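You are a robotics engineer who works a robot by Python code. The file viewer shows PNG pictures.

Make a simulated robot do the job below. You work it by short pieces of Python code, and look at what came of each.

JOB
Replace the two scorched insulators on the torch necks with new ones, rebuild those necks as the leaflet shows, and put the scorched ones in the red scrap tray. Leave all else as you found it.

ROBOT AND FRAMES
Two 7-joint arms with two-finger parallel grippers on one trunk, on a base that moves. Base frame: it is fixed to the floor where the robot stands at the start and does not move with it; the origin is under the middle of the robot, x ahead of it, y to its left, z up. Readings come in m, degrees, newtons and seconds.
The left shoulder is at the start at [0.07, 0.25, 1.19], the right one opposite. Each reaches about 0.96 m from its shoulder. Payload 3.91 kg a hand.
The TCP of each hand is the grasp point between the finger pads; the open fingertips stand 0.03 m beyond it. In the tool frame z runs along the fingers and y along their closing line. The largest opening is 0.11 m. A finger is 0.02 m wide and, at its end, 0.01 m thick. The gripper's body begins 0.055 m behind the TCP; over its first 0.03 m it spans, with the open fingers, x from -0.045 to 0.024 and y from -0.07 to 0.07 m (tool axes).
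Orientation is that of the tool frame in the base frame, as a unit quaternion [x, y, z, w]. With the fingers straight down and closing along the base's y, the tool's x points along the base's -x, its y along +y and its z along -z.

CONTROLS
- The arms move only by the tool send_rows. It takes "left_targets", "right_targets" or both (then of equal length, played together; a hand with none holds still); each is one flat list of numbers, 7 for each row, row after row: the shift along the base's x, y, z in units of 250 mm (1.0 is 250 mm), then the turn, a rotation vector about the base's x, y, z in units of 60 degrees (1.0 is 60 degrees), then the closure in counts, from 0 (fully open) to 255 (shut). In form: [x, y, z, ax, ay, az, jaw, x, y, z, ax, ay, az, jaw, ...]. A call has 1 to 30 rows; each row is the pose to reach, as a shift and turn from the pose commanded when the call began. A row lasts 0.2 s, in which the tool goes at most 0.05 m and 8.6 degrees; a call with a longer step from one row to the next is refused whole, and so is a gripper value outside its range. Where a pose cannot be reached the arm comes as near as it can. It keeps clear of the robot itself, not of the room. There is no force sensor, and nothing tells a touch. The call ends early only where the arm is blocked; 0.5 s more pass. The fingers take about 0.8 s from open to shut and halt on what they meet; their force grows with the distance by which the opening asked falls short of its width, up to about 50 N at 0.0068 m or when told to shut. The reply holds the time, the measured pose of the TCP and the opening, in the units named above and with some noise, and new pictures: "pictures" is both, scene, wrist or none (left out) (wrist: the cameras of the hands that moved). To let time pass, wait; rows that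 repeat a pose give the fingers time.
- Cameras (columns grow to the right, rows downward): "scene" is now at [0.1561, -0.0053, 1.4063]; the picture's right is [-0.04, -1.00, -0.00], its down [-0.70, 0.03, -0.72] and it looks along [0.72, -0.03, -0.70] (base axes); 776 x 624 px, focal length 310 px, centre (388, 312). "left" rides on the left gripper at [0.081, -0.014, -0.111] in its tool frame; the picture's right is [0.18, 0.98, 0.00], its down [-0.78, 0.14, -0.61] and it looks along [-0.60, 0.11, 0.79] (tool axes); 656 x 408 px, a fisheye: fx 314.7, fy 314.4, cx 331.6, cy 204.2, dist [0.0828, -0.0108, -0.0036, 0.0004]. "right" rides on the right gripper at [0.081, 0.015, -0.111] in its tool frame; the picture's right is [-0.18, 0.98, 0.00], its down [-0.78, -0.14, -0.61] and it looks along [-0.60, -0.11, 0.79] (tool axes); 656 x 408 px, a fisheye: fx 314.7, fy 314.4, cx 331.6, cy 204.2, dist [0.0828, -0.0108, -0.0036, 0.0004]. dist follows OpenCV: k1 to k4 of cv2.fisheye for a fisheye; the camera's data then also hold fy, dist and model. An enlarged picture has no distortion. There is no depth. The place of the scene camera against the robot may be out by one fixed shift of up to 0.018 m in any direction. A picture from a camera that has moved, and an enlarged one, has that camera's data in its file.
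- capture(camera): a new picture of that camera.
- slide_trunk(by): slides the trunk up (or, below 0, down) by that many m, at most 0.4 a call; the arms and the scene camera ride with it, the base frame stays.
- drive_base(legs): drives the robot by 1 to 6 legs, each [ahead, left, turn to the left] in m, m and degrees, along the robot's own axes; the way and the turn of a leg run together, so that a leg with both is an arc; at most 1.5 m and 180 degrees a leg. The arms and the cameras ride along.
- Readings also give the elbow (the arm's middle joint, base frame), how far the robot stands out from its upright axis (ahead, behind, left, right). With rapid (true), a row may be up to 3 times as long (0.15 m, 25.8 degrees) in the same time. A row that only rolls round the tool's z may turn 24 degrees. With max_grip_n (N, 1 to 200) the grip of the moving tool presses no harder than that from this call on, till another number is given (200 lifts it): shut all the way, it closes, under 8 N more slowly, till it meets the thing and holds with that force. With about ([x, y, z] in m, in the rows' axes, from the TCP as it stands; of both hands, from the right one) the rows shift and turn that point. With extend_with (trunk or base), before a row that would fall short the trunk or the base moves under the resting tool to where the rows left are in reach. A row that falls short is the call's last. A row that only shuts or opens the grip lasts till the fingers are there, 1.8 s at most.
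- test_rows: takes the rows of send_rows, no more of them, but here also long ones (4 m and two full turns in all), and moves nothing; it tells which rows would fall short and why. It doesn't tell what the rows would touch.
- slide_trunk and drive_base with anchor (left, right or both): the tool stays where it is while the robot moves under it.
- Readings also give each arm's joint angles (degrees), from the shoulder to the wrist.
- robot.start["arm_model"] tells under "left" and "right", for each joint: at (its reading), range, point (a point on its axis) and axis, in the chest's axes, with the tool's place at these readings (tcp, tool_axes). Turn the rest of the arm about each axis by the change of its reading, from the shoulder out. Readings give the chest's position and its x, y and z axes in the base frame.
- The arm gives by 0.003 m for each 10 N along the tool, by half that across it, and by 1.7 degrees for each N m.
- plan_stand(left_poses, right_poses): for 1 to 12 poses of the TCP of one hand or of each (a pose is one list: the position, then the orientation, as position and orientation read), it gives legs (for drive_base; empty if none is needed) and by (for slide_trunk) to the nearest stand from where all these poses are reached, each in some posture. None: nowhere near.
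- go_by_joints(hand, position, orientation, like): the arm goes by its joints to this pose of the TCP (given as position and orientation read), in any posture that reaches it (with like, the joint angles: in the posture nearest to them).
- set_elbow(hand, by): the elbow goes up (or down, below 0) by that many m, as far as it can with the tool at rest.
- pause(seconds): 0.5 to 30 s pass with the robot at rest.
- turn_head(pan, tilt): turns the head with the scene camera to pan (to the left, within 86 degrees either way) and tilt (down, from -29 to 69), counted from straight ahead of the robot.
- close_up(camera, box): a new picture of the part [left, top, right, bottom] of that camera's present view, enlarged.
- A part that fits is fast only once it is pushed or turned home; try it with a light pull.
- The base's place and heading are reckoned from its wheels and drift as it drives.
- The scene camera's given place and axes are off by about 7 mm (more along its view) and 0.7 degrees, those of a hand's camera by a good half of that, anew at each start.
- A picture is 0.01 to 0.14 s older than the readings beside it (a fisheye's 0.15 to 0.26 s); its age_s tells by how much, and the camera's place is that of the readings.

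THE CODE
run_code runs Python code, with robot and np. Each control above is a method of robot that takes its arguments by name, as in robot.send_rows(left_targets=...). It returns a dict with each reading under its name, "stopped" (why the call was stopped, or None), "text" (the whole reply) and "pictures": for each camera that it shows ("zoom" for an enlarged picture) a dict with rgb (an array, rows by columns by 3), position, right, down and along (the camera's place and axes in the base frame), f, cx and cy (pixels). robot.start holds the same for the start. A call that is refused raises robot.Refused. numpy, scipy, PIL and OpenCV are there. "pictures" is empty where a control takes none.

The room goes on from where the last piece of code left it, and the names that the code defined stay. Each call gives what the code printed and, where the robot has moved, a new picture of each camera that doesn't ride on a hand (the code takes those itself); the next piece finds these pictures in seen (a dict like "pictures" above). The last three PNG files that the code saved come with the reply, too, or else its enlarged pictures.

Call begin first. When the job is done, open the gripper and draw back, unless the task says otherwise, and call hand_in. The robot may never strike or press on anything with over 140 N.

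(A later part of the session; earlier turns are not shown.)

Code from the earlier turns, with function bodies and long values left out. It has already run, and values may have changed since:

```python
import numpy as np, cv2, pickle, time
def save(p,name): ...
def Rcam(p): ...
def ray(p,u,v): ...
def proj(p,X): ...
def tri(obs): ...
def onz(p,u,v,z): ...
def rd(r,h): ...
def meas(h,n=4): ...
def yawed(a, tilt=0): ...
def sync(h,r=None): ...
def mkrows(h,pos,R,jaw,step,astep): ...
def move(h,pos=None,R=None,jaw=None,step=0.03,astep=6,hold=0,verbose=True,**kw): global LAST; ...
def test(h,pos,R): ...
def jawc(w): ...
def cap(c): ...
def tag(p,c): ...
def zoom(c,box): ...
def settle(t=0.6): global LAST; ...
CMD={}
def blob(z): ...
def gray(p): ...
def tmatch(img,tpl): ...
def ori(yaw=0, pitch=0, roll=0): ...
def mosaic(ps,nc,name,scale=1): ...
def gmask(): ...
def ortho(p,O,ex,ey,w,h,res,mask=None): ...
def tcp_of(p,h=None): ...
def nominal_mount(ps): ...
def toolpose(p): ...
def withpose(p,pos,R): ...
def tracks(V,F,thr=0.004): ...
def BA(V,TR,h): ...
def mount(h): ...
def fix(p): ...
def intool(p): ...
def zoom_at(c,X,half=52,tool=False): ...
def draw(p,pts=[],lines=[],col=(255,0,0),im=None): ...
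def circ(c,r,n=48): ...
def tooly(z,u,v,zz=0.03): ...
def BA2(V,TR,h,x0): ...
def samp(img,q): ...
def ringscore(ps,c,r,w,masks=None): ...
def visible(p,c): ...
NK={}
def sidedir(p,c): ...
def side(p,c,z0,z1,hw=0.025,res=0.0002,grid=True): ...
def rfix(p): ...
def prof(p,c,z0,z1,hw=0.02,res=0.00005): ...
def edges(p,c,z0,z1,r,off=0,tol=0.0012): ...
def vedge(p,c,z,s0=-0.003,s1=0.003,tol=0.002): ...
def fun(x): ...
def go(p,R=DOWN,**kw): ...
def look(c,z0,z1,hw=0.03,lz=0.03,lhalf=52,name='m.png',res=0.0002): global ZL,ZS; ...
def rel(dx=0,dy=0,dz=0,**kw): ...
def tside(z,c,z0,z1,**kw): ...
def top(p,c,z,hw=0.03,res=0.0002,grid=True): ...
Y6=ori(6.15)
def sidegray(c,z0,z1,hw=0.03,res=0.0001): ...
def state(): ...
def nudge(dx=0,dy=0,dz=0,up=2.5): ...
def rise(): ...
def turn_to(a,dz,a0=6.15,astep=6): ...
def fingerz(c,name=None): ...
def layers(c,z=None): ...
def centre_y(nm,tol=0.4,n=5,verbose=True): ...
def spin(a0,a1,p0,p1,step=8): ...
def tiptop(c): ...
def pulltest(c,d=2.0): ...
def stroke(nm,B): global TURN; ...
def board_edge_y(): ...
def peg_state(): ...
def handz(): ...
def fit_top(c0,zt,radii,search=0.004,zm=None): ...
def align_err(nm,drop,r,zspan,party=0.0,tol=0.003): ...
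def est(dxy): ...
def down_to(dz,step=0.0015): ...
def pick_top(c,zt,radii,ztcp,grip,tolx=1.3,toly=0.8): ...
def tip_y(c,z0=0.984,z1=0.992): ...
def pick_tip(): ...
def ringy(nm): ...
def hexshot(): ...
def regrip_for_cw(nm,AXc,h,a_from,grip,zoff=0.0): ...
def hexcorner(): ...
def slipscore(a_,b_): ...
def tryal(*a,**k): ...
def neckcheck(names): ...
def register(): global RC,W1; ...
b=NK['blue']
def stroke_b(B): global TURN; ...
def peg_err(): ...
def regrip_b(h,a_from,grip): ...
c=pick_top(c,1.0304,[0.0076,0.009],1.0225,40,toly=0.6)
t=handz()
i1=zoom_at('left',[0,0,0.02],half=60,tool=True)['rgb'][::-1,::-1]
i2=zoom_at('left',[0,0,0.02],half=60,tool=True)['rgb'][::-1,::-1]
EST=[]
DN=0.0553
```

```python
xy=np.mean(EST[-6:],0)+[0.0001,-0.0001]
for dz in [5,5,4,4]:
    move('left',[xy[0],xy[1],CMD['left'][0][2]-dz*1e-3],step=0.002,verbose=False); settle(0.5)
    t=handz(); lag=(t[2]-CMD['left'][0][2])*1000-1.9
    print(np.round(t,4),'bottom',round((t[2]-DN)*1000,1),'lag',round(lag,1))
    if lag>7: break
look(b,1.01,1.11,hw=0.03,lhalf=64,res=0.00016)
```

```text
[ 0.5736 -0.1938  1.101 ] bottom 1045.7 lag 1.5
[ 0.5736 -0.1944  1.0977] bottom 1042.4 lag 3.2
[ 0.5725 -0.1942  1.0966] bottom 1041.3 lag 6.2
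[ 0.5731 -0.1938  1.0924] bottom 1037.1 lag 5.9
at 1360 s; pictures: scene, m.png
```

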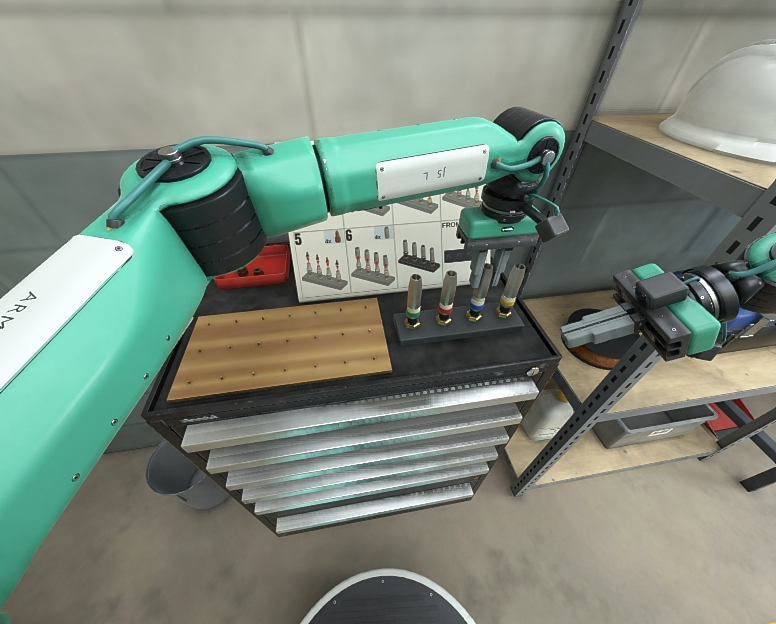

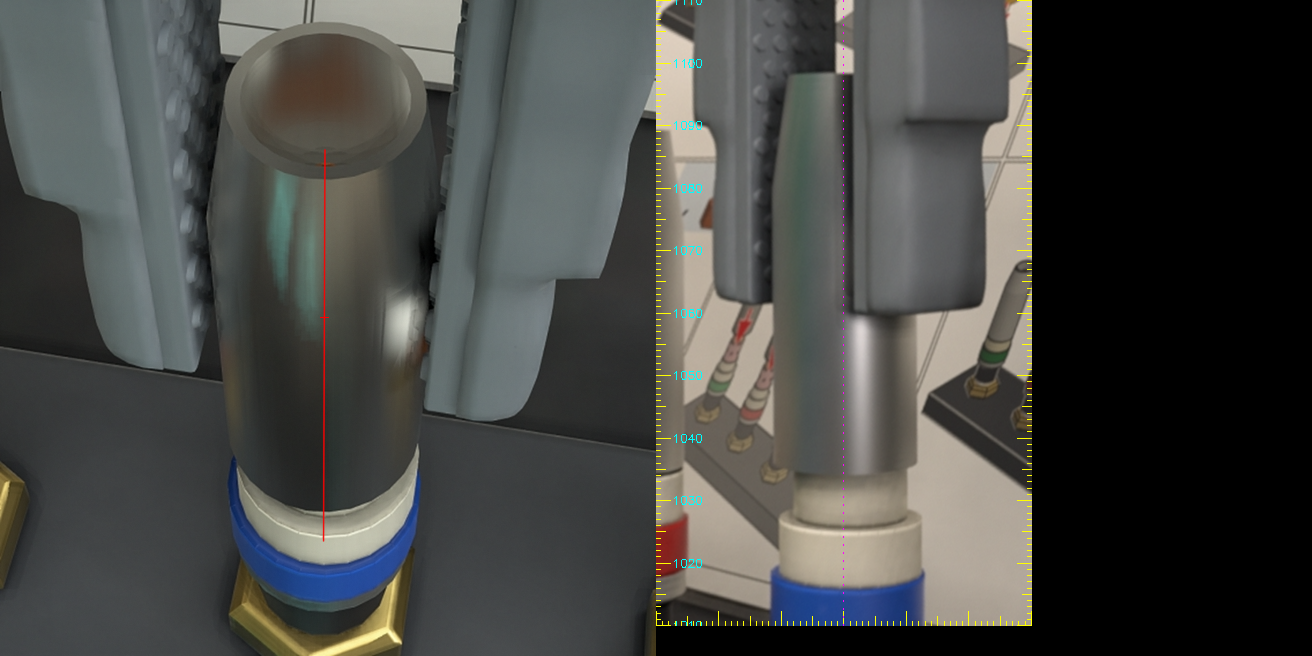

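```python
def noztop():
    p=rfix(zoom_at('right',[b[0],b[1],1.05],half=76)); return vedge(p,b,1.093,-0.005,-0.001,0.006)*1000
for dz in [4,4,3]:
    move('left',[xy[0],xy[1],CMD['left'][0][2]-dz*1e-3],step=0.002,verbose=False); settle(0.5)
    t=handz(); lag=(t[2]-CMD['left'][0][2])*1000-1.9
    print(np.round(t,4),'bottom',round((t[2]-DN)*1000,1),'lag',round(lag,1),'top',round(noztop(),2))
    if lag>9: break
look(b,1.0,1.10,hw=0.03,lhalf=64,res=0.00016)
```

```text
[ 0.5725 -0.1945  1.0905] bottom 1035.2 lag 8.1 top 1097.9
[ 0.5722 -0.1943  1.0878] bottom 1032.5 lag 9.4 top 1097.7
at 1363 s; pictures: scene, m.png
```

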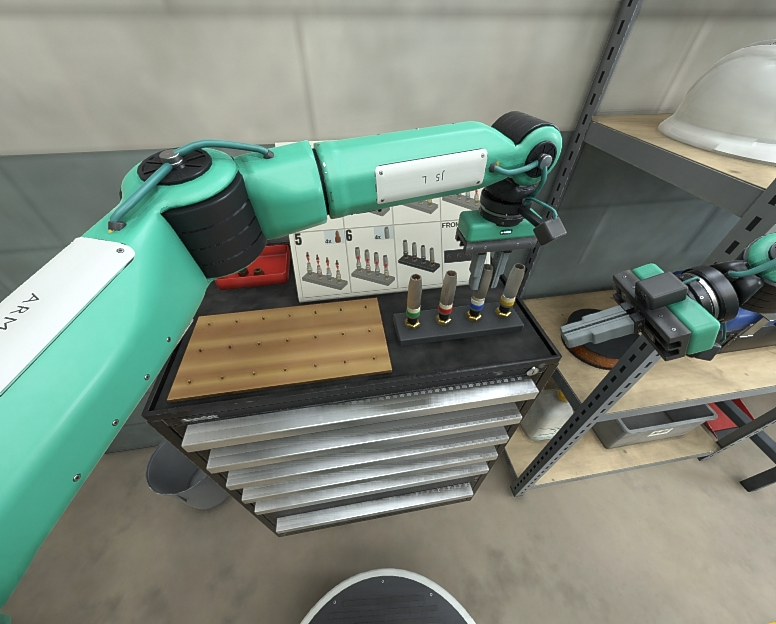

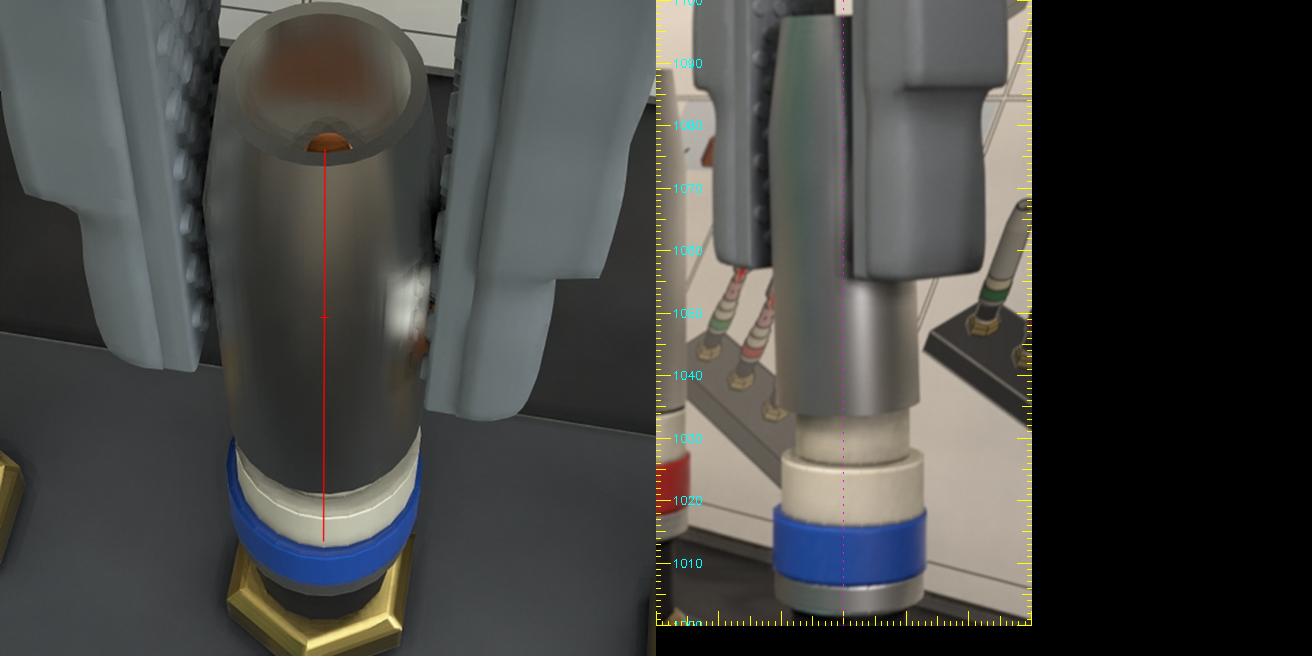

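```python
move('left',[xy[0],xy[1],CMD['left'][0][2]+0.009],step=0.002,verbose=False); settle(0.6)
t=handz(); print(t,CMD['left'][0],'top',noztop())
def nozmeas(zb):
    p=rfix(zoom_at('right',[b[0],b[1],1.045],half=76))
    k=edges(p,b,0.994,1.001,0.0092,tol=0.002); fl=edges(p,b,1.0195,1.024,0.0114,tol=0.002)
    lo=edges(p,b,zb+0.002,zb+0.008,0.0115,tol=0.002); hi=edges(p,b,zb+0.012,zb+0.018,0.0115,tol=0.002)
    out=dict(k=k.mean(),fl=fl.mean()-k.mean(),lo=lo.mean()-k.mean(),hi=hi.mean()-k.mean(),wlo=np.diff(lo)[0],whi=np.diff(hi)[0],wfl=np.diff(fl)[0])
    if zb>1.033:
        sp=edges(p,b,1.029,1.033,0.009,tol=0.002); out.update(sp=sp.mean()-k.mean(),wsp=np.diff(sp)[0])
    return {n:round(float(v)*1000,2) for n,v in out.items()}
print(nozmeas(1.0355), ringy('blue')[:2])
look(b,1.0,1.10,hw=0.03,lhalf=64,res=0.00014)
```

```text
[ 0.5721 -0.1946  1.0873] [ 0.5757 -0.1951  1.0855] top 1098.0000000000255
{'k': -0.0, 'fl': 0.55, 'lo': -0.3, 'hi': -1.15, 'wlo': 22.9, 'whi': 24.1, 'wfl': 22.8, 'sp': 0.57, 'wsp': 18.15} (np.float64(0.26125232040493984), np.float64(25.20000000000072))
at 1364 s; pictures: scene, m.png
```

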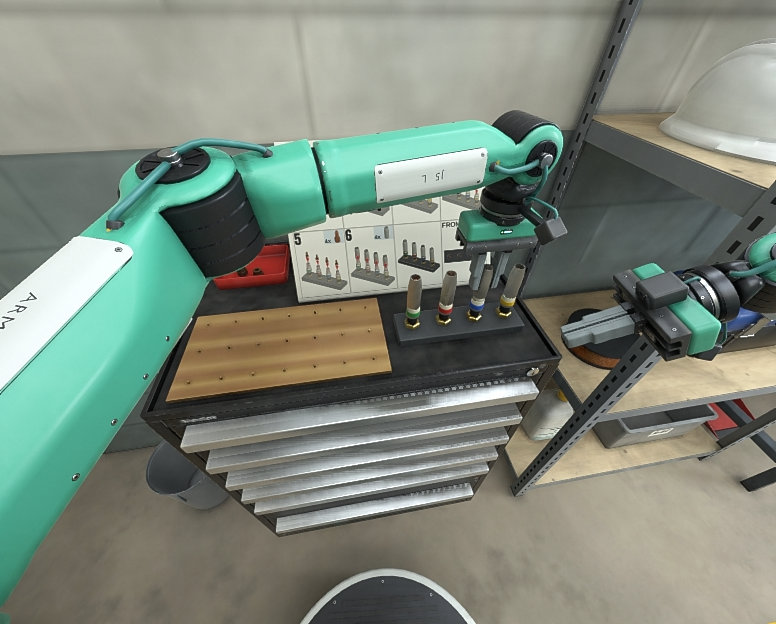

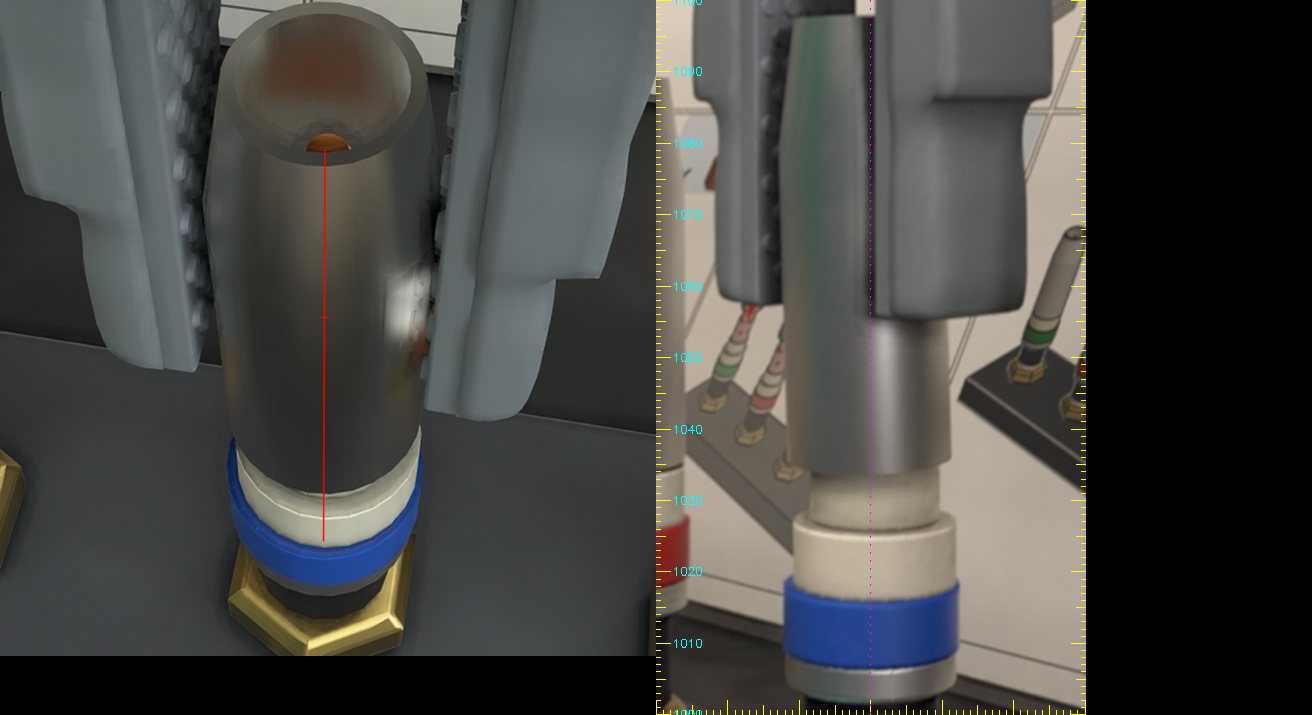

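```python
p=rfix(zoom_at('right',[b[0],b[1],1.045],half=76)); E=sidedir(p,b); print(E)
move('left',CMD['left'][0]+np.array([0.0009,-0.0004,0.006]),step=0.002,verbose=False); settle(0.6)
t=handz(); top_=noztop(); print(t,CMD['left'][0],'top',top_)
print(nozmeas(top_/1000-0.0622), ringy('blue')[:2])
look(b,1.0,1.11,hw=0.03,lhalf=64,res=0.00015)
```

```text
[ 0.7907 -0.6122  0.    ]
[ 0.5735 -0.1937  1.089 ] [ 0.5766 -0.1955  1.0915] top 1093.3500000000156
{'k': -0.2, 'fl': 0.5, 'lo': -1.05, 'hi': 0.02, 'wlo': 21.6, 'whi': 22.85, 'wfl': 22.8} (np.float64(0.05807938885739826), np.float64(25.05000000000072))
at 1366 s; pictures: scene, m.png
```

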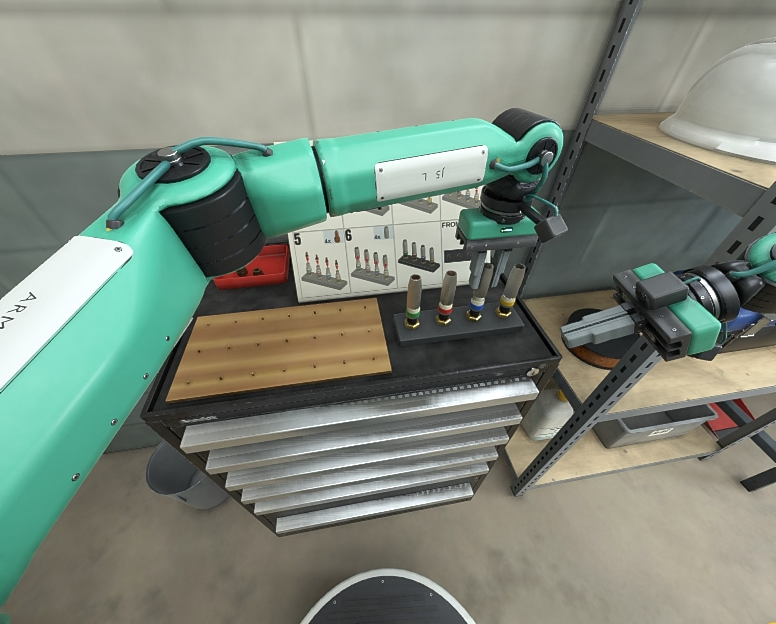

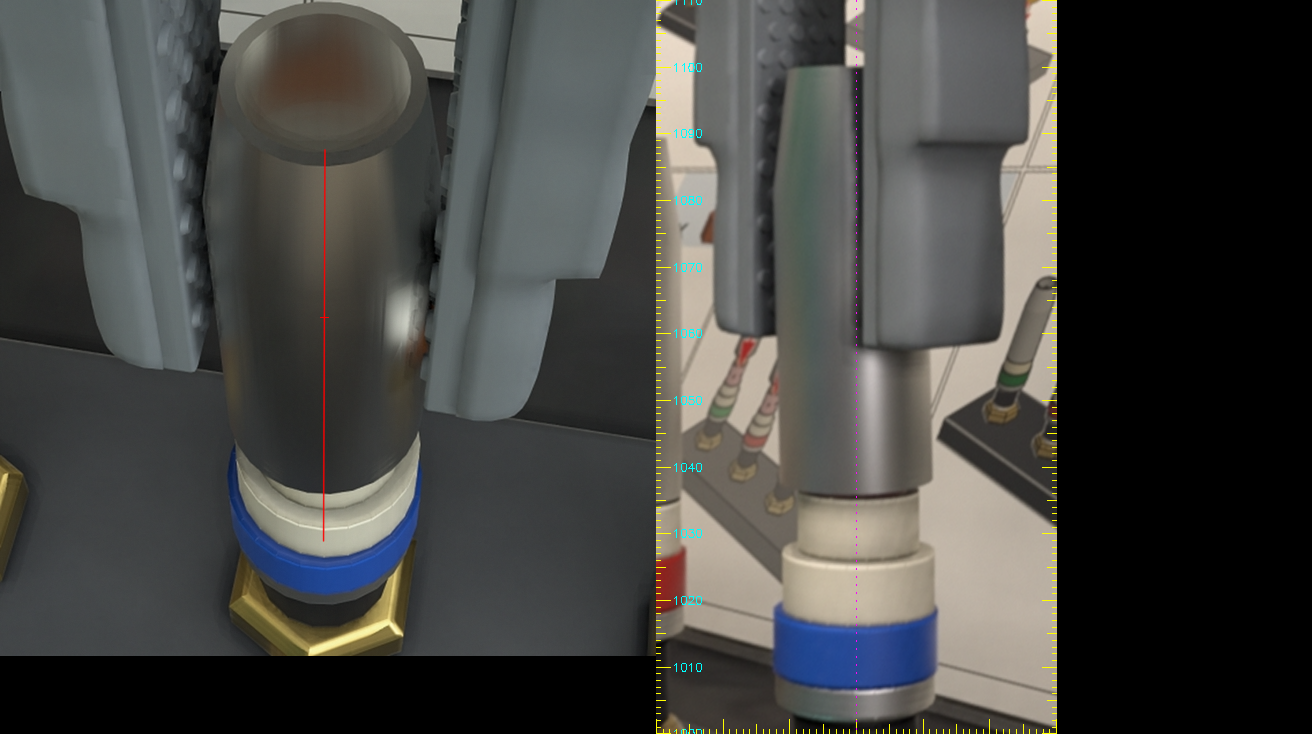

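```python
from scipy.spatial.transform import Rotation as Rot
def noztop(z0=1.096):
    p=rfix(zoom_at('right',[b[0],b[1],1.05],half=76)); return vedge(p,b,z0,-0.005,-0.001,0.0075)*1000
RT=Rot.from_rotvec([0,np.radians(1.1),0])*Y6
move('left',CMD['left'][0]+np.array([0.0013,-0.0007,-0.004]),RT,step=0.002,verbose=False); settle(0.6)
t=handz(); top_=noztop(); print(t,CMD['left'][0],'top',top_)
print(nozmeas(top_/1000-0.0622), ringy('blue')[:2])
look(b,1.0,1.11,hw=0.03,lhalf=64,res=0.00015)
```

```text
[ 0.5741 -0.1939  1.0889] [ 0.5779 -0.1962  1.0875] top 1100.4500000000276
{'k': 0.3, 'fl': 0.55, 'lo': 0.2, 'hi': -0.58, 'wlo': 22.9, 'whi': 24.45, 'wfl': 22.8, 'sp': 0.55, 'wsp': 18.2} (np.float64(-0.006637469209904007), np.float64(25.10000000000072))
at 1368 s; pictures: scene, m.png
```

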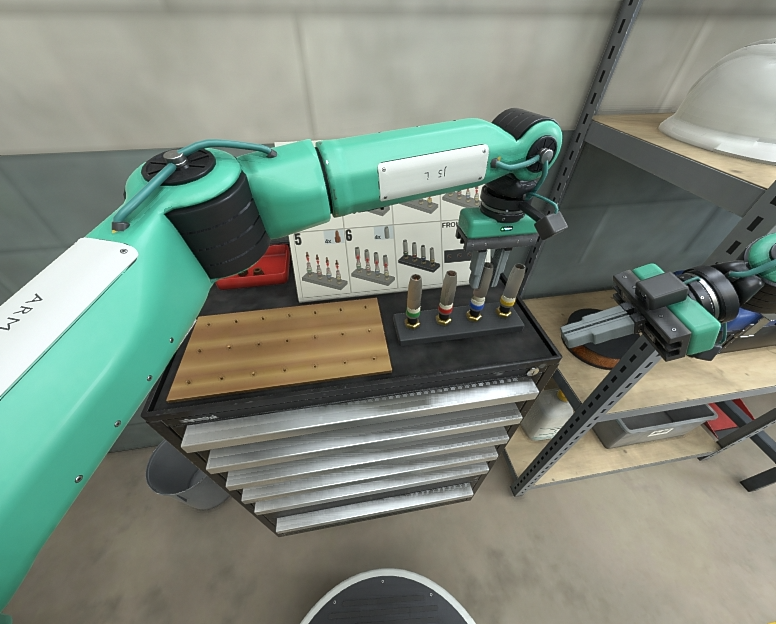

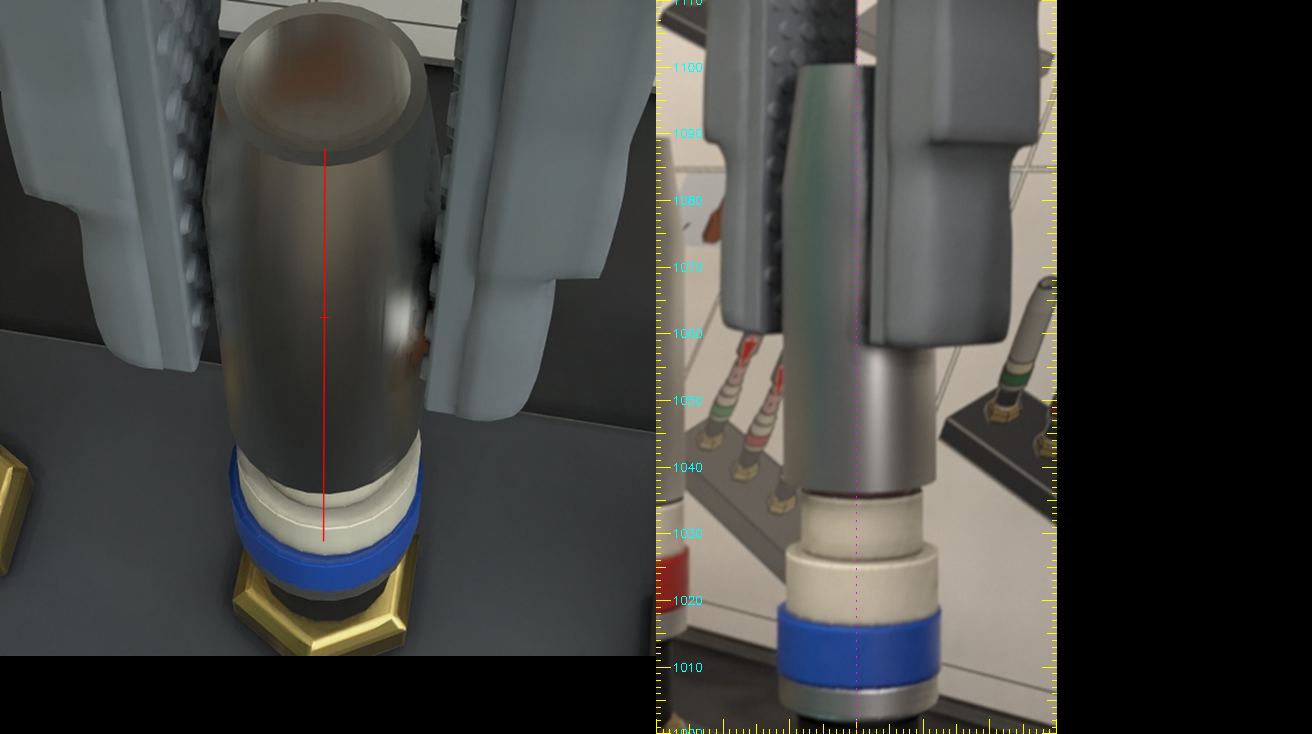

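```python
P=CMD['left'][0].copy()
for i,(dz,dx,tw) in enumerate([(4,0.5,0),(3,0.4,0),(2,0.0,6)]):
    P=P+np.array([dx,-0.1,-dz])*1e-3
    move('left',P,Rot.from_rotvec([0,np.radians(1.1),0])*ori(6.15+tw),step=0.0015,astep=2,verbose=False); settle(0.5)
    t=handz(); lag=(t[2]-P[2])*1000-1.9; top_=noztop()
    print(np.round(t,4),'lag',round(lag,1),'top',round(top_,2))
    if lag>7.5: break
print(nozmeas(top_/1000-0.0622))
look(b,1.0,1.11,hw=0.03,lhalf=64,res=0.00015)
```

```text
[ 0.5756 -0.1943  1.0901] lag 4.6 top 1100.05
[ 0.5757 -0.1942  1.0875] lag 5.0 top 1098.15
[ 0.5759 -0.1939  1.0856] lag 5.2 top 1096.2
{'k': 0.85, 'fl': 0.6, 'lo': 0.82, 'hi': 1.07, 'wlo': 23.15, 'whi': 22.85, 'wfl': 22.7, 'sp': 0.6, 'wsp': 18.1}
at 1372 s; pictures: scene, m.png
```

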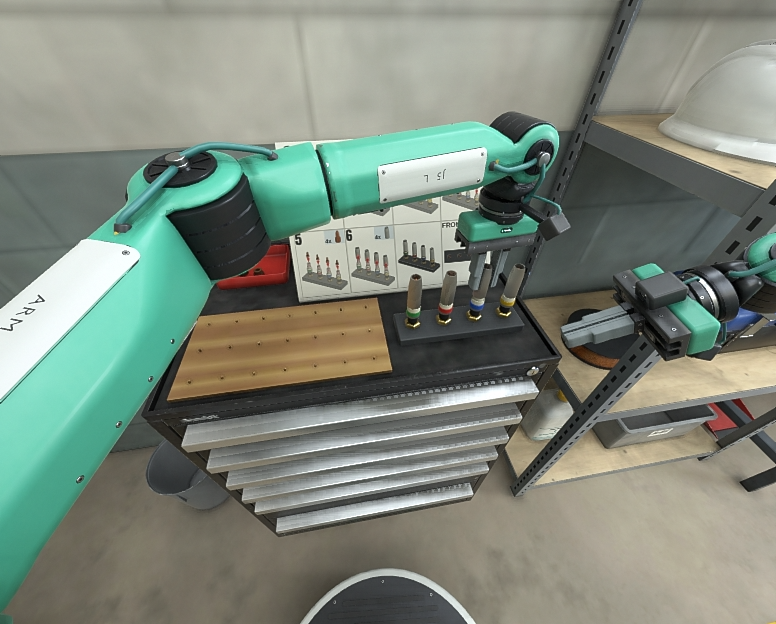

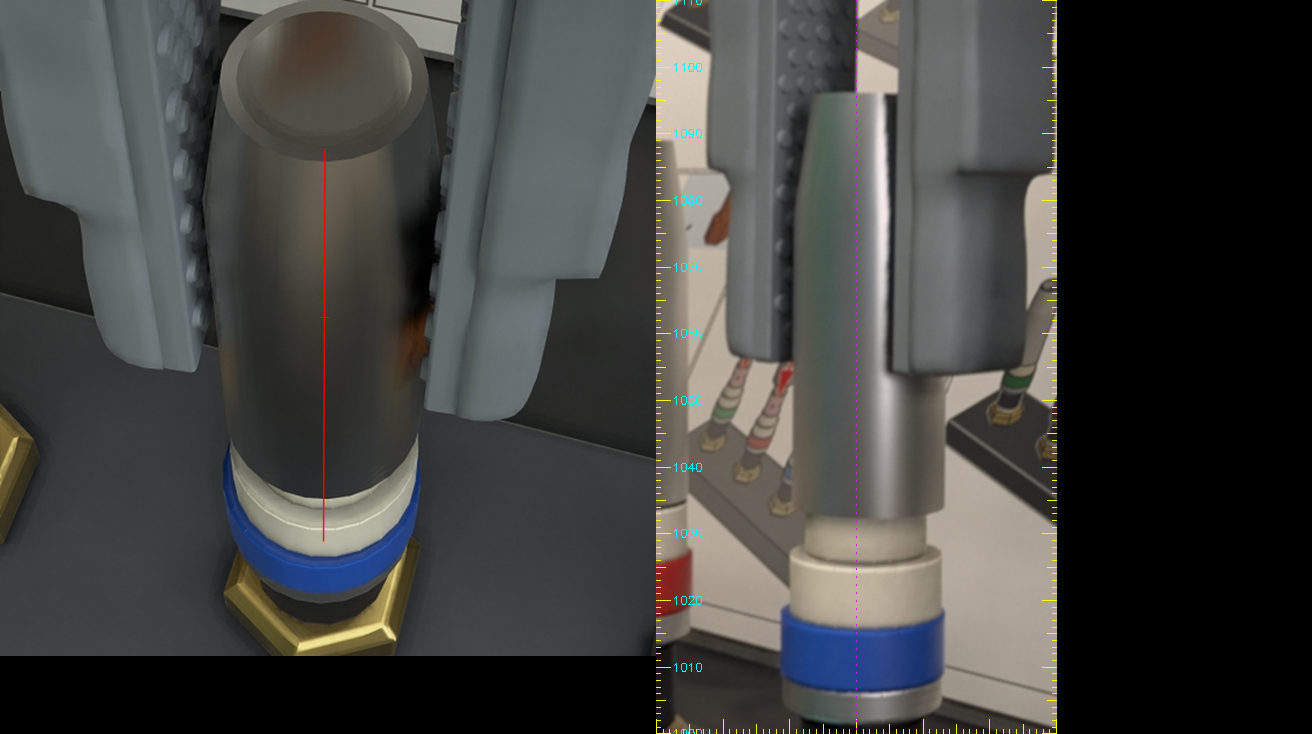

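```python
for i,(dz,dx,dy,tl,tw) in enumerate([(3,-0.7,0.3,0.8,6),(3,-0.3,0.2,0.6,3),(2.5,0,0,0.6,0)]):
    P=P+np.array([dx,dy,-dz])*1e-3
    RT=Rot.from_rotvec([0,np.radians(tl),0])*ori(6.15+tw)
    move('left',P,RT,step=0.0015,astep=2,verbose=False); settle(0.5)
    t=handz(); lag=(t[2]-P[2])*1000-1.9; top_=noztop(1.0945)
    print(np.round(t,4),'lag',round(lag,1),'top',round(top_,2))
    if lag>7.5: break
print(nozmeas(top_/1000-0.0622))
look(b,1.0,1.11,hw=0.03,lhalf=64,res=0.00015)
```

```text
[ 0.5756 -0.1938  1.0825] lag 5.1 top 1093.05
[ 0.5755 -0.1947  1.079 ] lag 4.5 top 1089.85
[ 0.5754 -0.1944  1.0782] lag 6.2 top 1089.0
{'k': 0.87, 'fl': 0.62, 'lo': 1.0, 'hi': 0.97, 'wlo': 22.95, 'whi': 23.0, 'wfl': 22.7}
at 1376 s; pictures: scene, m.png
```

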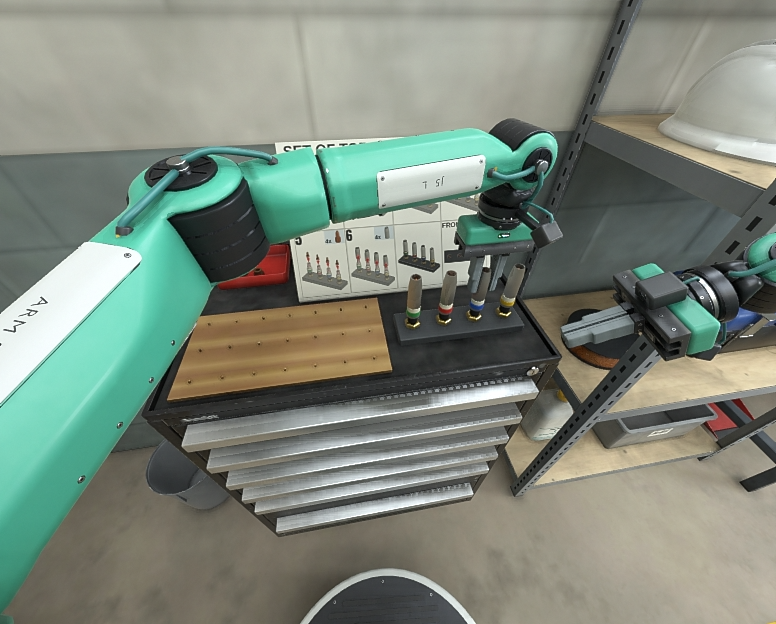

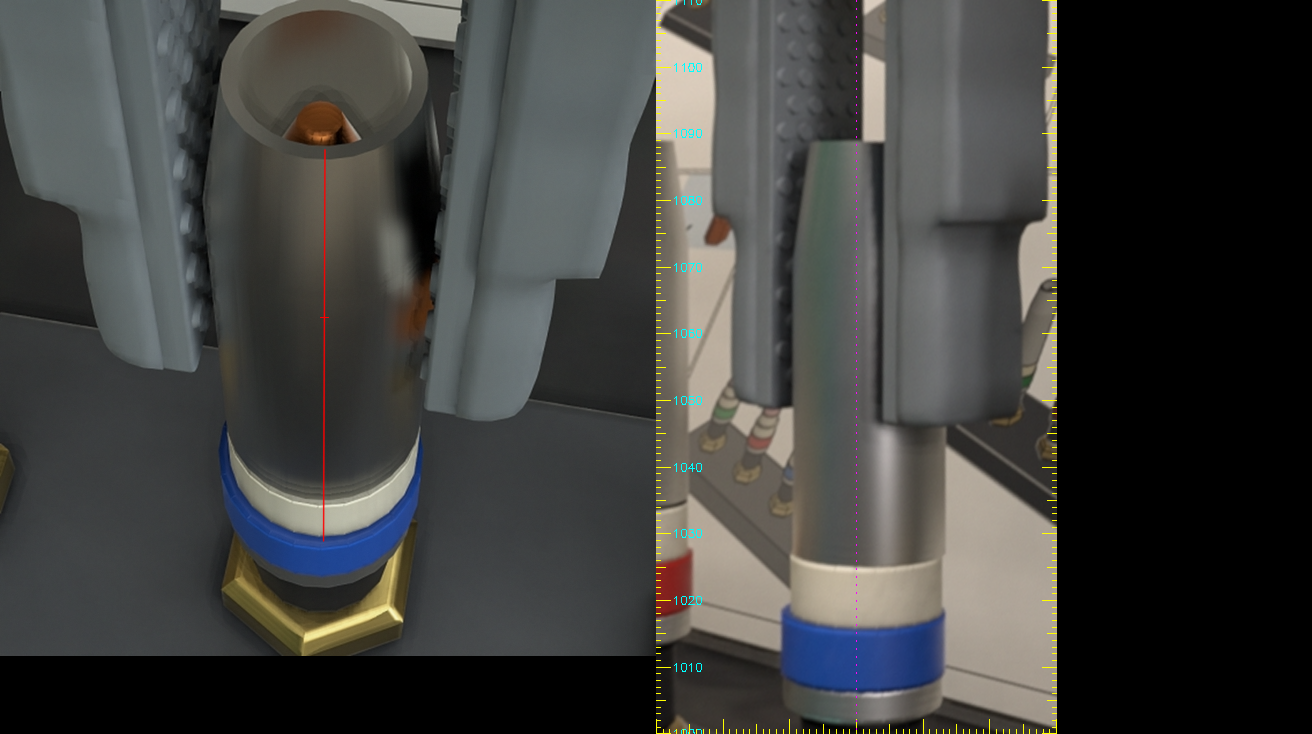

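```python
P=P+np.array([-0.9,0.7,-0.6])*1e-3
move('left',P,RT,step=0.0015,verbose=False); settle(0.5)
t=handz(); print('pressed',t,'lag',(t[2]-P[2])*1000-1.9,noztop(1.0925),nozmeas(1.027))
zn=t[2]-0.0019
move('left',[P[0]-0.0004,P[1],zn+0.002],RT,step=0.002,verbose=False); settle(0.5)
print('pull',handz(),noztop(1.0925),nozmeas(1.027))
move('left',[P[0]-0.0002,P[1],zn-0.0062],RT,step=0.002,verbose=False); settle(0.5)
print('repress',handz(),noztop(1.0925),nozmeas(1.027))
move('left',[P[0]-0.0004,P[1],zn-0.001],RT,step=0.002,verbose=False); settle(0.5)
move('left',jaw=jawc(0.034),hold=3,verbose=False); settle(0.5)
print('open',handz(),noztop(1.0925),nozmeas(1.027))
move('left',CMD['left'][0]+[0,0,0.065],step=0.01); settle(0.5)
mosaic(neckcheck(NK),4,'m.png')
```

```text
pressed [ 0.5753 -0.1945  1.0781] lag 6.789522627872037 1089.150000000011 {'k': 0.7, 'fl': 0.57, 'lo': 1.0, 'hi': 0.95, 'wlo': 23.0, 'whi': 23.0, 'wfl': 22.75}
pull [ 0.576  -0.1944  1.0783] 1089.5500000000118 {'k': -0.23, 'fl': 0.55, 'lo': 0.9, 'hi': 0.95, 'wlo': 23.05, 'whi': 22.85, 'wfl': 22.75}
repress [ 0.576  -0.1944  1.0784] 1089.4000000000115 {'k': 0.42, 'fl': 0.57, 'lo': 0.92, 'hi': 0.9, 'wlo': 23.0, 'whi': 22.95, 'wfl': 22.7}
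open [ 0.5738 -0.1943  1.0768] 1089.3000000000113 {'k': -0.05, 'fl': 0.55, 'lo': 0.87, 'hi': 0.92, 'wlo': 23.05, 'whi': 22.85, 'wfl': 22.7}
left at [ 0.5746 -0.197   1.1412] err mm [-1.9 -1.7  1. ] rot err [-0.02 -0.14  0.16] open 0.0335
green top 1089.75 ring bot 1007.15 offset flange -0.20 low 0.02 high 0.20 w [23.2 23.3]
red top 1090.3 ring bot 1006.9 offset flange 0.10 low 0.12 high 0.12 w [23.2 22.9]
blue top 1089.5 ring bot 1006.6 offset flange 0.57 low 0.90 high 0.90 w [22.9 22.7]
yellow top 1090.45 ring bot 1006.8 offset flange -0.03 low -0.08 high -0.15 w [22.7 22.9]
at 1386 s; pictures: scene, m.png
```

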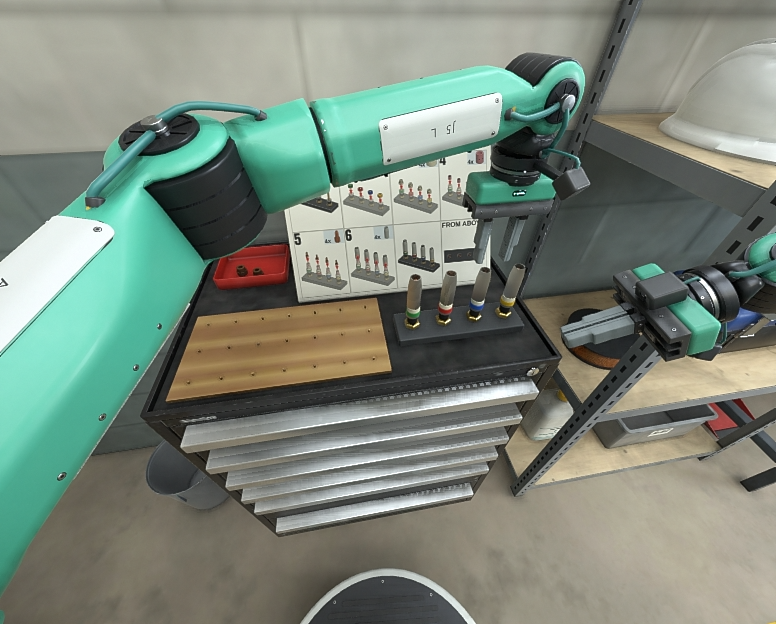

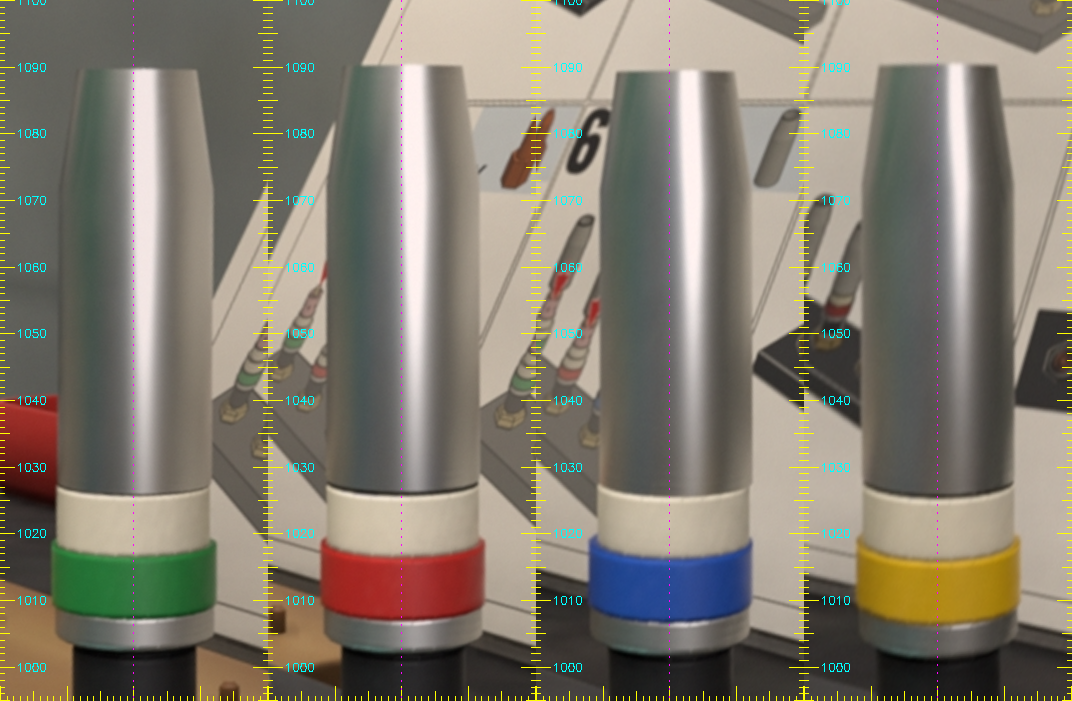

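```python
move('left',[0.535,-0.17,1.16],Y6,step=0.02); settle(0.6)
ims=[]
for n in ['green','red','blue','yellow']:
    c=NK[n]; z=zoom_at('left',[c[0],c[1],1.045],half=60); p=fix(z)
    ims.append(side(p,c,0.985,1.10,hw=0.02,res=0.00016))
    try:
        k=edges(p,c,1.009,1.016,0.0123,tol=0.002); lo=edges(p,c,1.031,1.038,0.0115,tol=0.002); hi=edges(p,c,1.06,1.068,0.0115,tol=0.002)
        print(n,sidedir(p,c),np.round((np.array([lo.mean(),hi.mean()])-k.mean())*1000,2),np.round(np.r_[np.diff(k),np.diff(lo),np.diff(hi)]*1000,1))
    except Exception as e: print(n,e)
mosaic(ims,4,'m.png')
```

```text
left at [ 0.5319 -0.1687  1.1611] err mm [-3.1  1.3  1.1] rot err [-0.01  0.11  0.16] open 0.0335
green [ 0.7302 -0.6832  0.    ] [-0.78 -0.78] [23.6 23.1 23.1]
red [ 0.4498 -0.8931  0.    ] [-0.23 -0.55] [22.1 22.9 20.4]
blue [-0.004 -1.     0.   ] [-0.13  0.55] [24.5 22.9 21.6]
yellow [-0.4178 -0.9085  0.    ] [0.07 0.2 ] [24.9 23.1 23.2]
at 1387 s; pictures: scene, m.png
```

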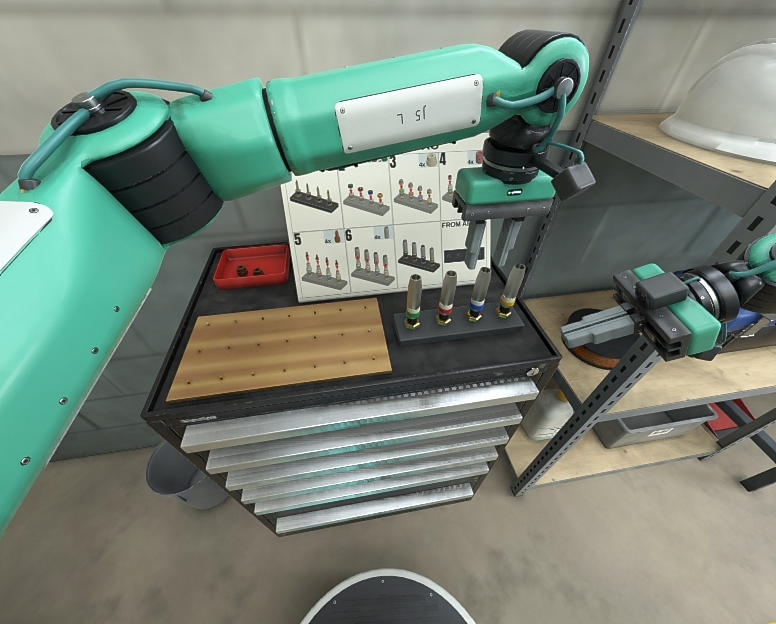

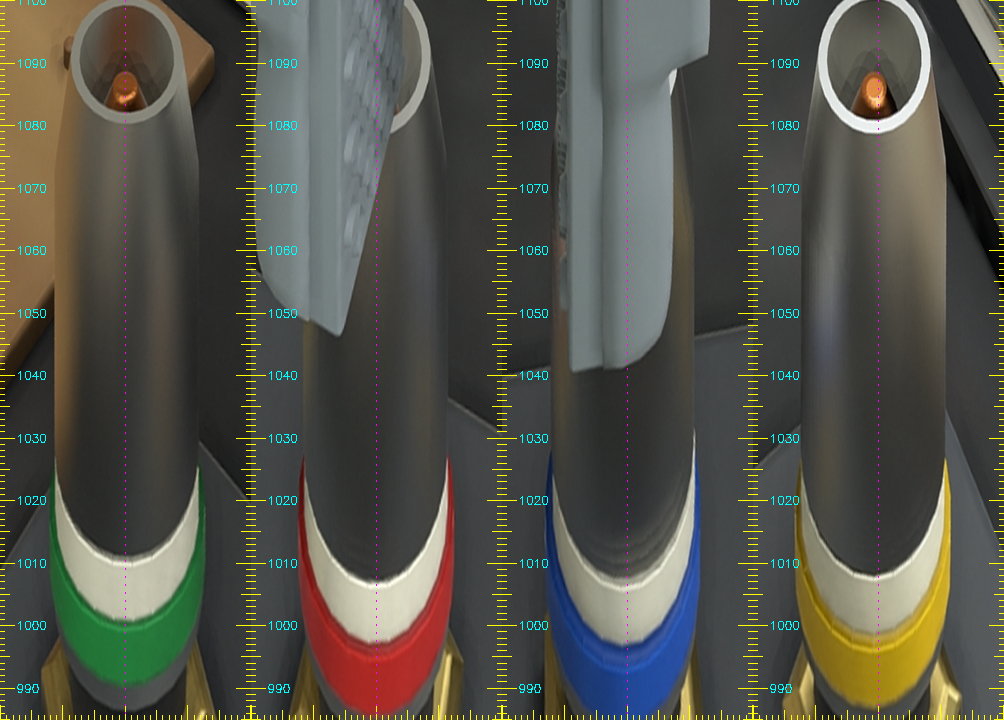

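```python
move('left',[0.5766,-0.1951,1.14],Y6,step=0.015,verbose=False)
move('left',[0.5766,-0.1951,1.078],Y6,step=0.008); settle(0.5)
centre_y('blue',tol=0.4)
c,d,q,dbg=fit_top([b[0],b[1]],1.0897,[0.0076,0.009]); print(c,d,q,handz())
look(b,1.0,1.11,hw=0.03,lhalf=64,res=0.00015)
```

```text
left at [ 0.5734 -0.1943  1.0797] err mm [-3.2  0.8  1.7] rot err [ 0.01 -0.23  0.27] open 0.0335
dy 0.77 w 25.0 [ 0.5738 -0.1948  1.0796]
dy 0.22 w 25.0 [ 0.5736 -0.1946  1.0793]
[ 0.5751 -0.1942  1.0897] [ 1.5191  0.3933 10.4467] 2.9859709062426805 [ 0.5736 -0.1946  1.0793]
at 1393 s; pictures: scene, m.png
```

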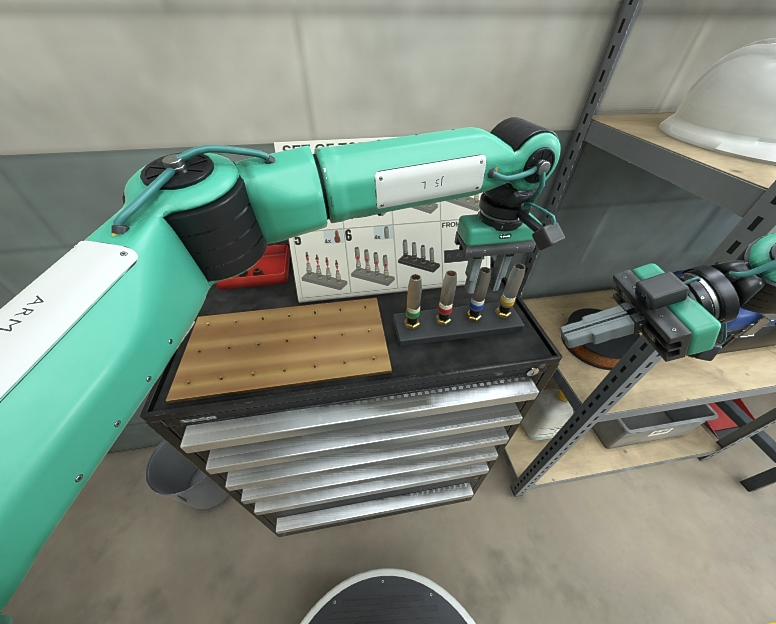

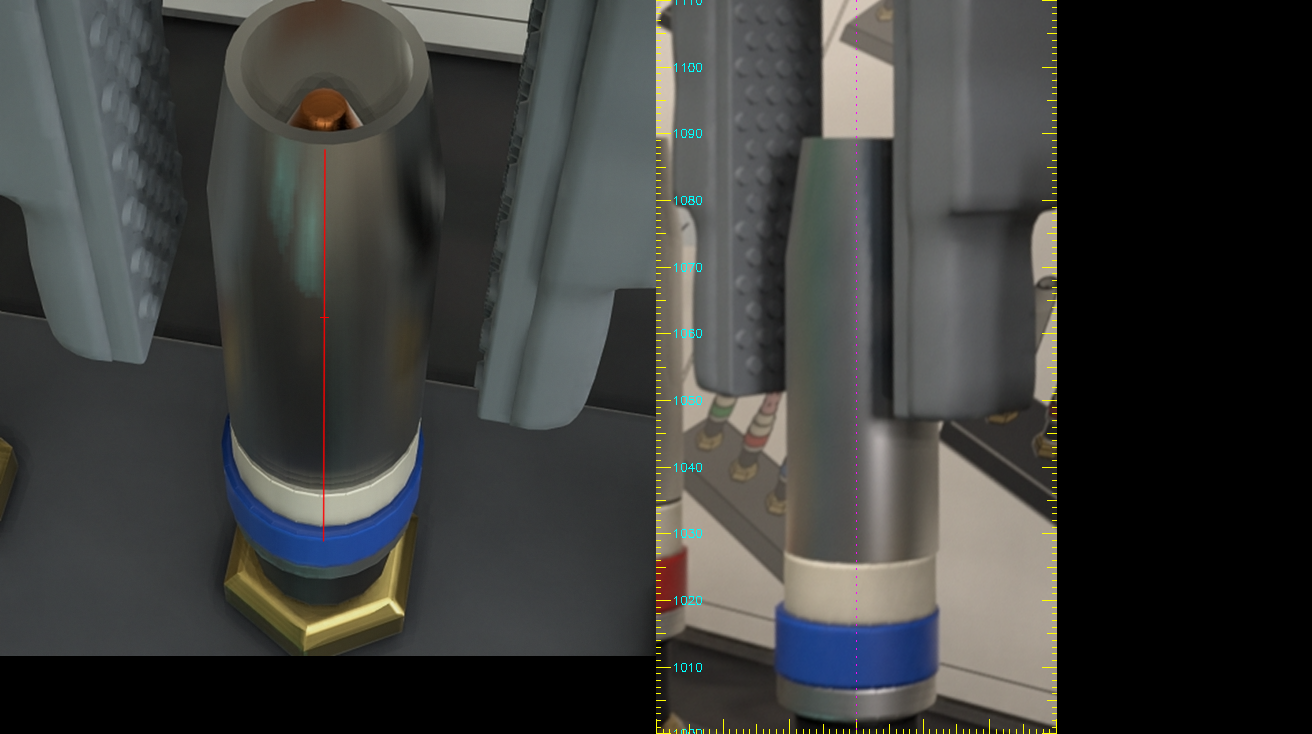

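```python
move('left',jaw=255,hold=4,verbose=False,max_grip_n=45); settle(0.5)
P=CMD['left'][0].copy(); print(P,handz(),noztop(1.0925),nozmeas(1.027))
for dx,dz,tw in [(-0.6,-0.5,12),(-0.5,0,-6),(0,0,0)]:
    P=P+np.array([dx,0.1*abs(dx),dz])*1e-3
    move('left',P,ori(6.15+tw),step=0.001,astep=3,verbose=False); settle(0.5)
    print(tw,handz(),round(noztop(1.0925),2),nozmeas(1.027))
look(b,1.0,1.11,hw=0.03,lhalf=64,res=0.00015)
```

```text
[ 0.5766 -0.1946  1.078 ] [ 0.574  -0.1945  1.0794] 1089.5500000000118 {'k': 0.05, 'fl': 0.55, 'lo': 0.85, 'hi': 0.9, 'wlo': 23.0, 'whi': 22.9, 'wfl': 22.7}
12 [ 0.5734 -0.1947  1.0803] 1089.5 {'k': 0.05, 'fl': 0.52, 'lo': 0.57, 'hi': 0.67, 'wlo': 23.05, 'whi': 22.85, 'wfl': 22.75}
-6 [ 0.5735 -0.1939  1.0798] 1089.65 {'k': 0.02, 'fl': 0.55, 'lo': 0.65, 'hi': 0.7, 'wlo': 23.05, 'whi': 22.85, 'wfl': 22.75}
0 [ 0.5748 -0.1945  1.079 ] 1089.6 {'k': -0.03, 'fl': 0.55, 'lo': 0.9, 'hi': 0.95, 'wlo': 22.95, 'whi': 22.85, 'wfl': 22.75}
at 1399 s; pictures: scene, m.png
```

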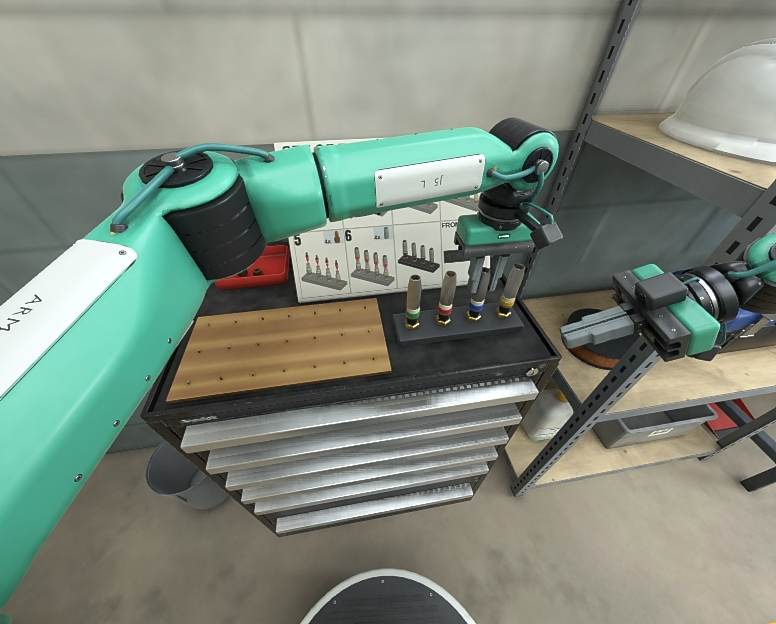

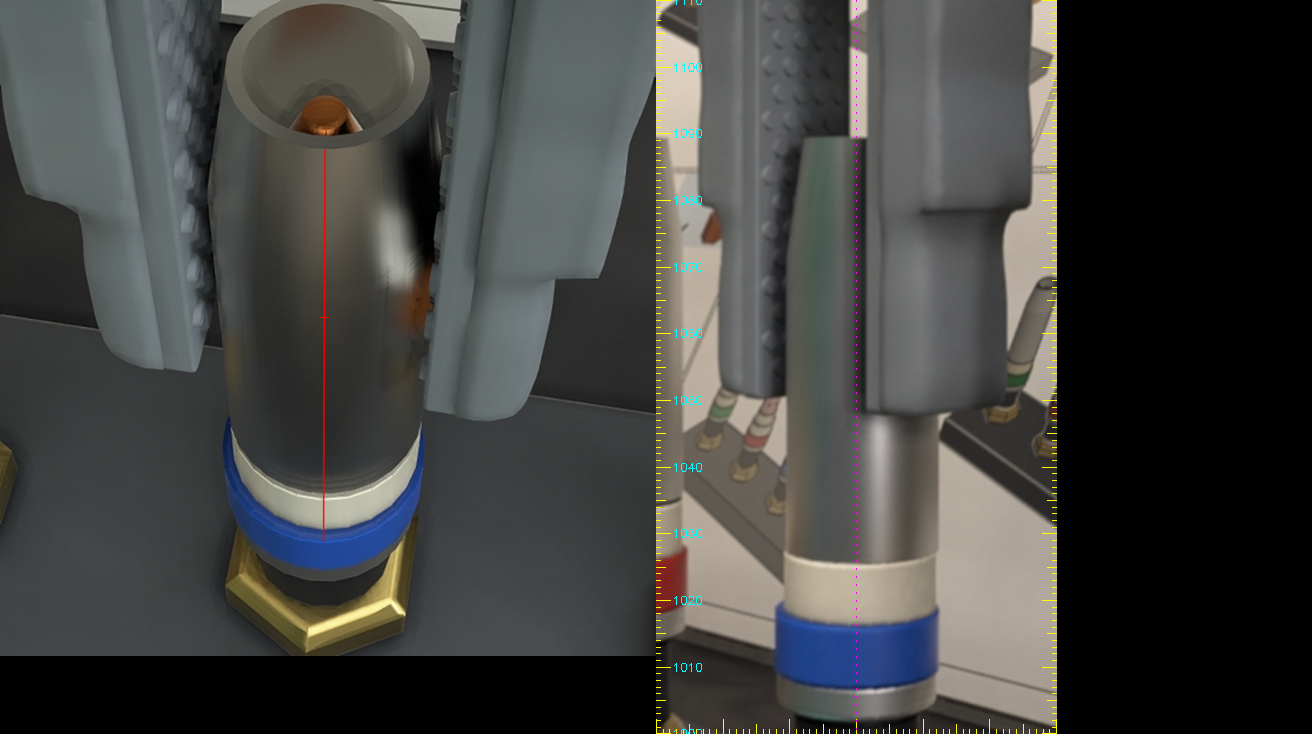

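```python
for dx,tw in [(-0.9,12),(-0.5,0),(-0.4,12),(-0.3,0)]:
    P=P+np.array([dx,0.25*abs(dx),-0.1])*1e-3
    move('left',P,ori(6.15+tw),step=0.001,astep=3,verbose=False); settle(0.5)
    m=nozmeas(1.027); print(tw,handz(),round(noztop(1.0925),2),m)
    if abs(m['lo'])<0.36: break
look(b,1.0,1.11,hw=0.03,lhalf=64,res=0.00015)
```

```text
12 [ 0.5734 -0.1937  1.08  ] 1089.65 {'k': -0.33, 'fl': 0.5, 'lo': 0.77, 'hi': 0.75, 'wlo': 23.0, 'whi': 22.85, 'wfl': 22.75}
0 [ 0.5726 -0.1948  1.0799] 1089.6 {'k': 0.02, 'fl': 0.52, 'lo': -0.18, 'hi': -0.13, 'wlo': 23.1, 'whi': 22.9, 'wfl': 22.8}
at 1403 s; pictures: scene, m.png
```

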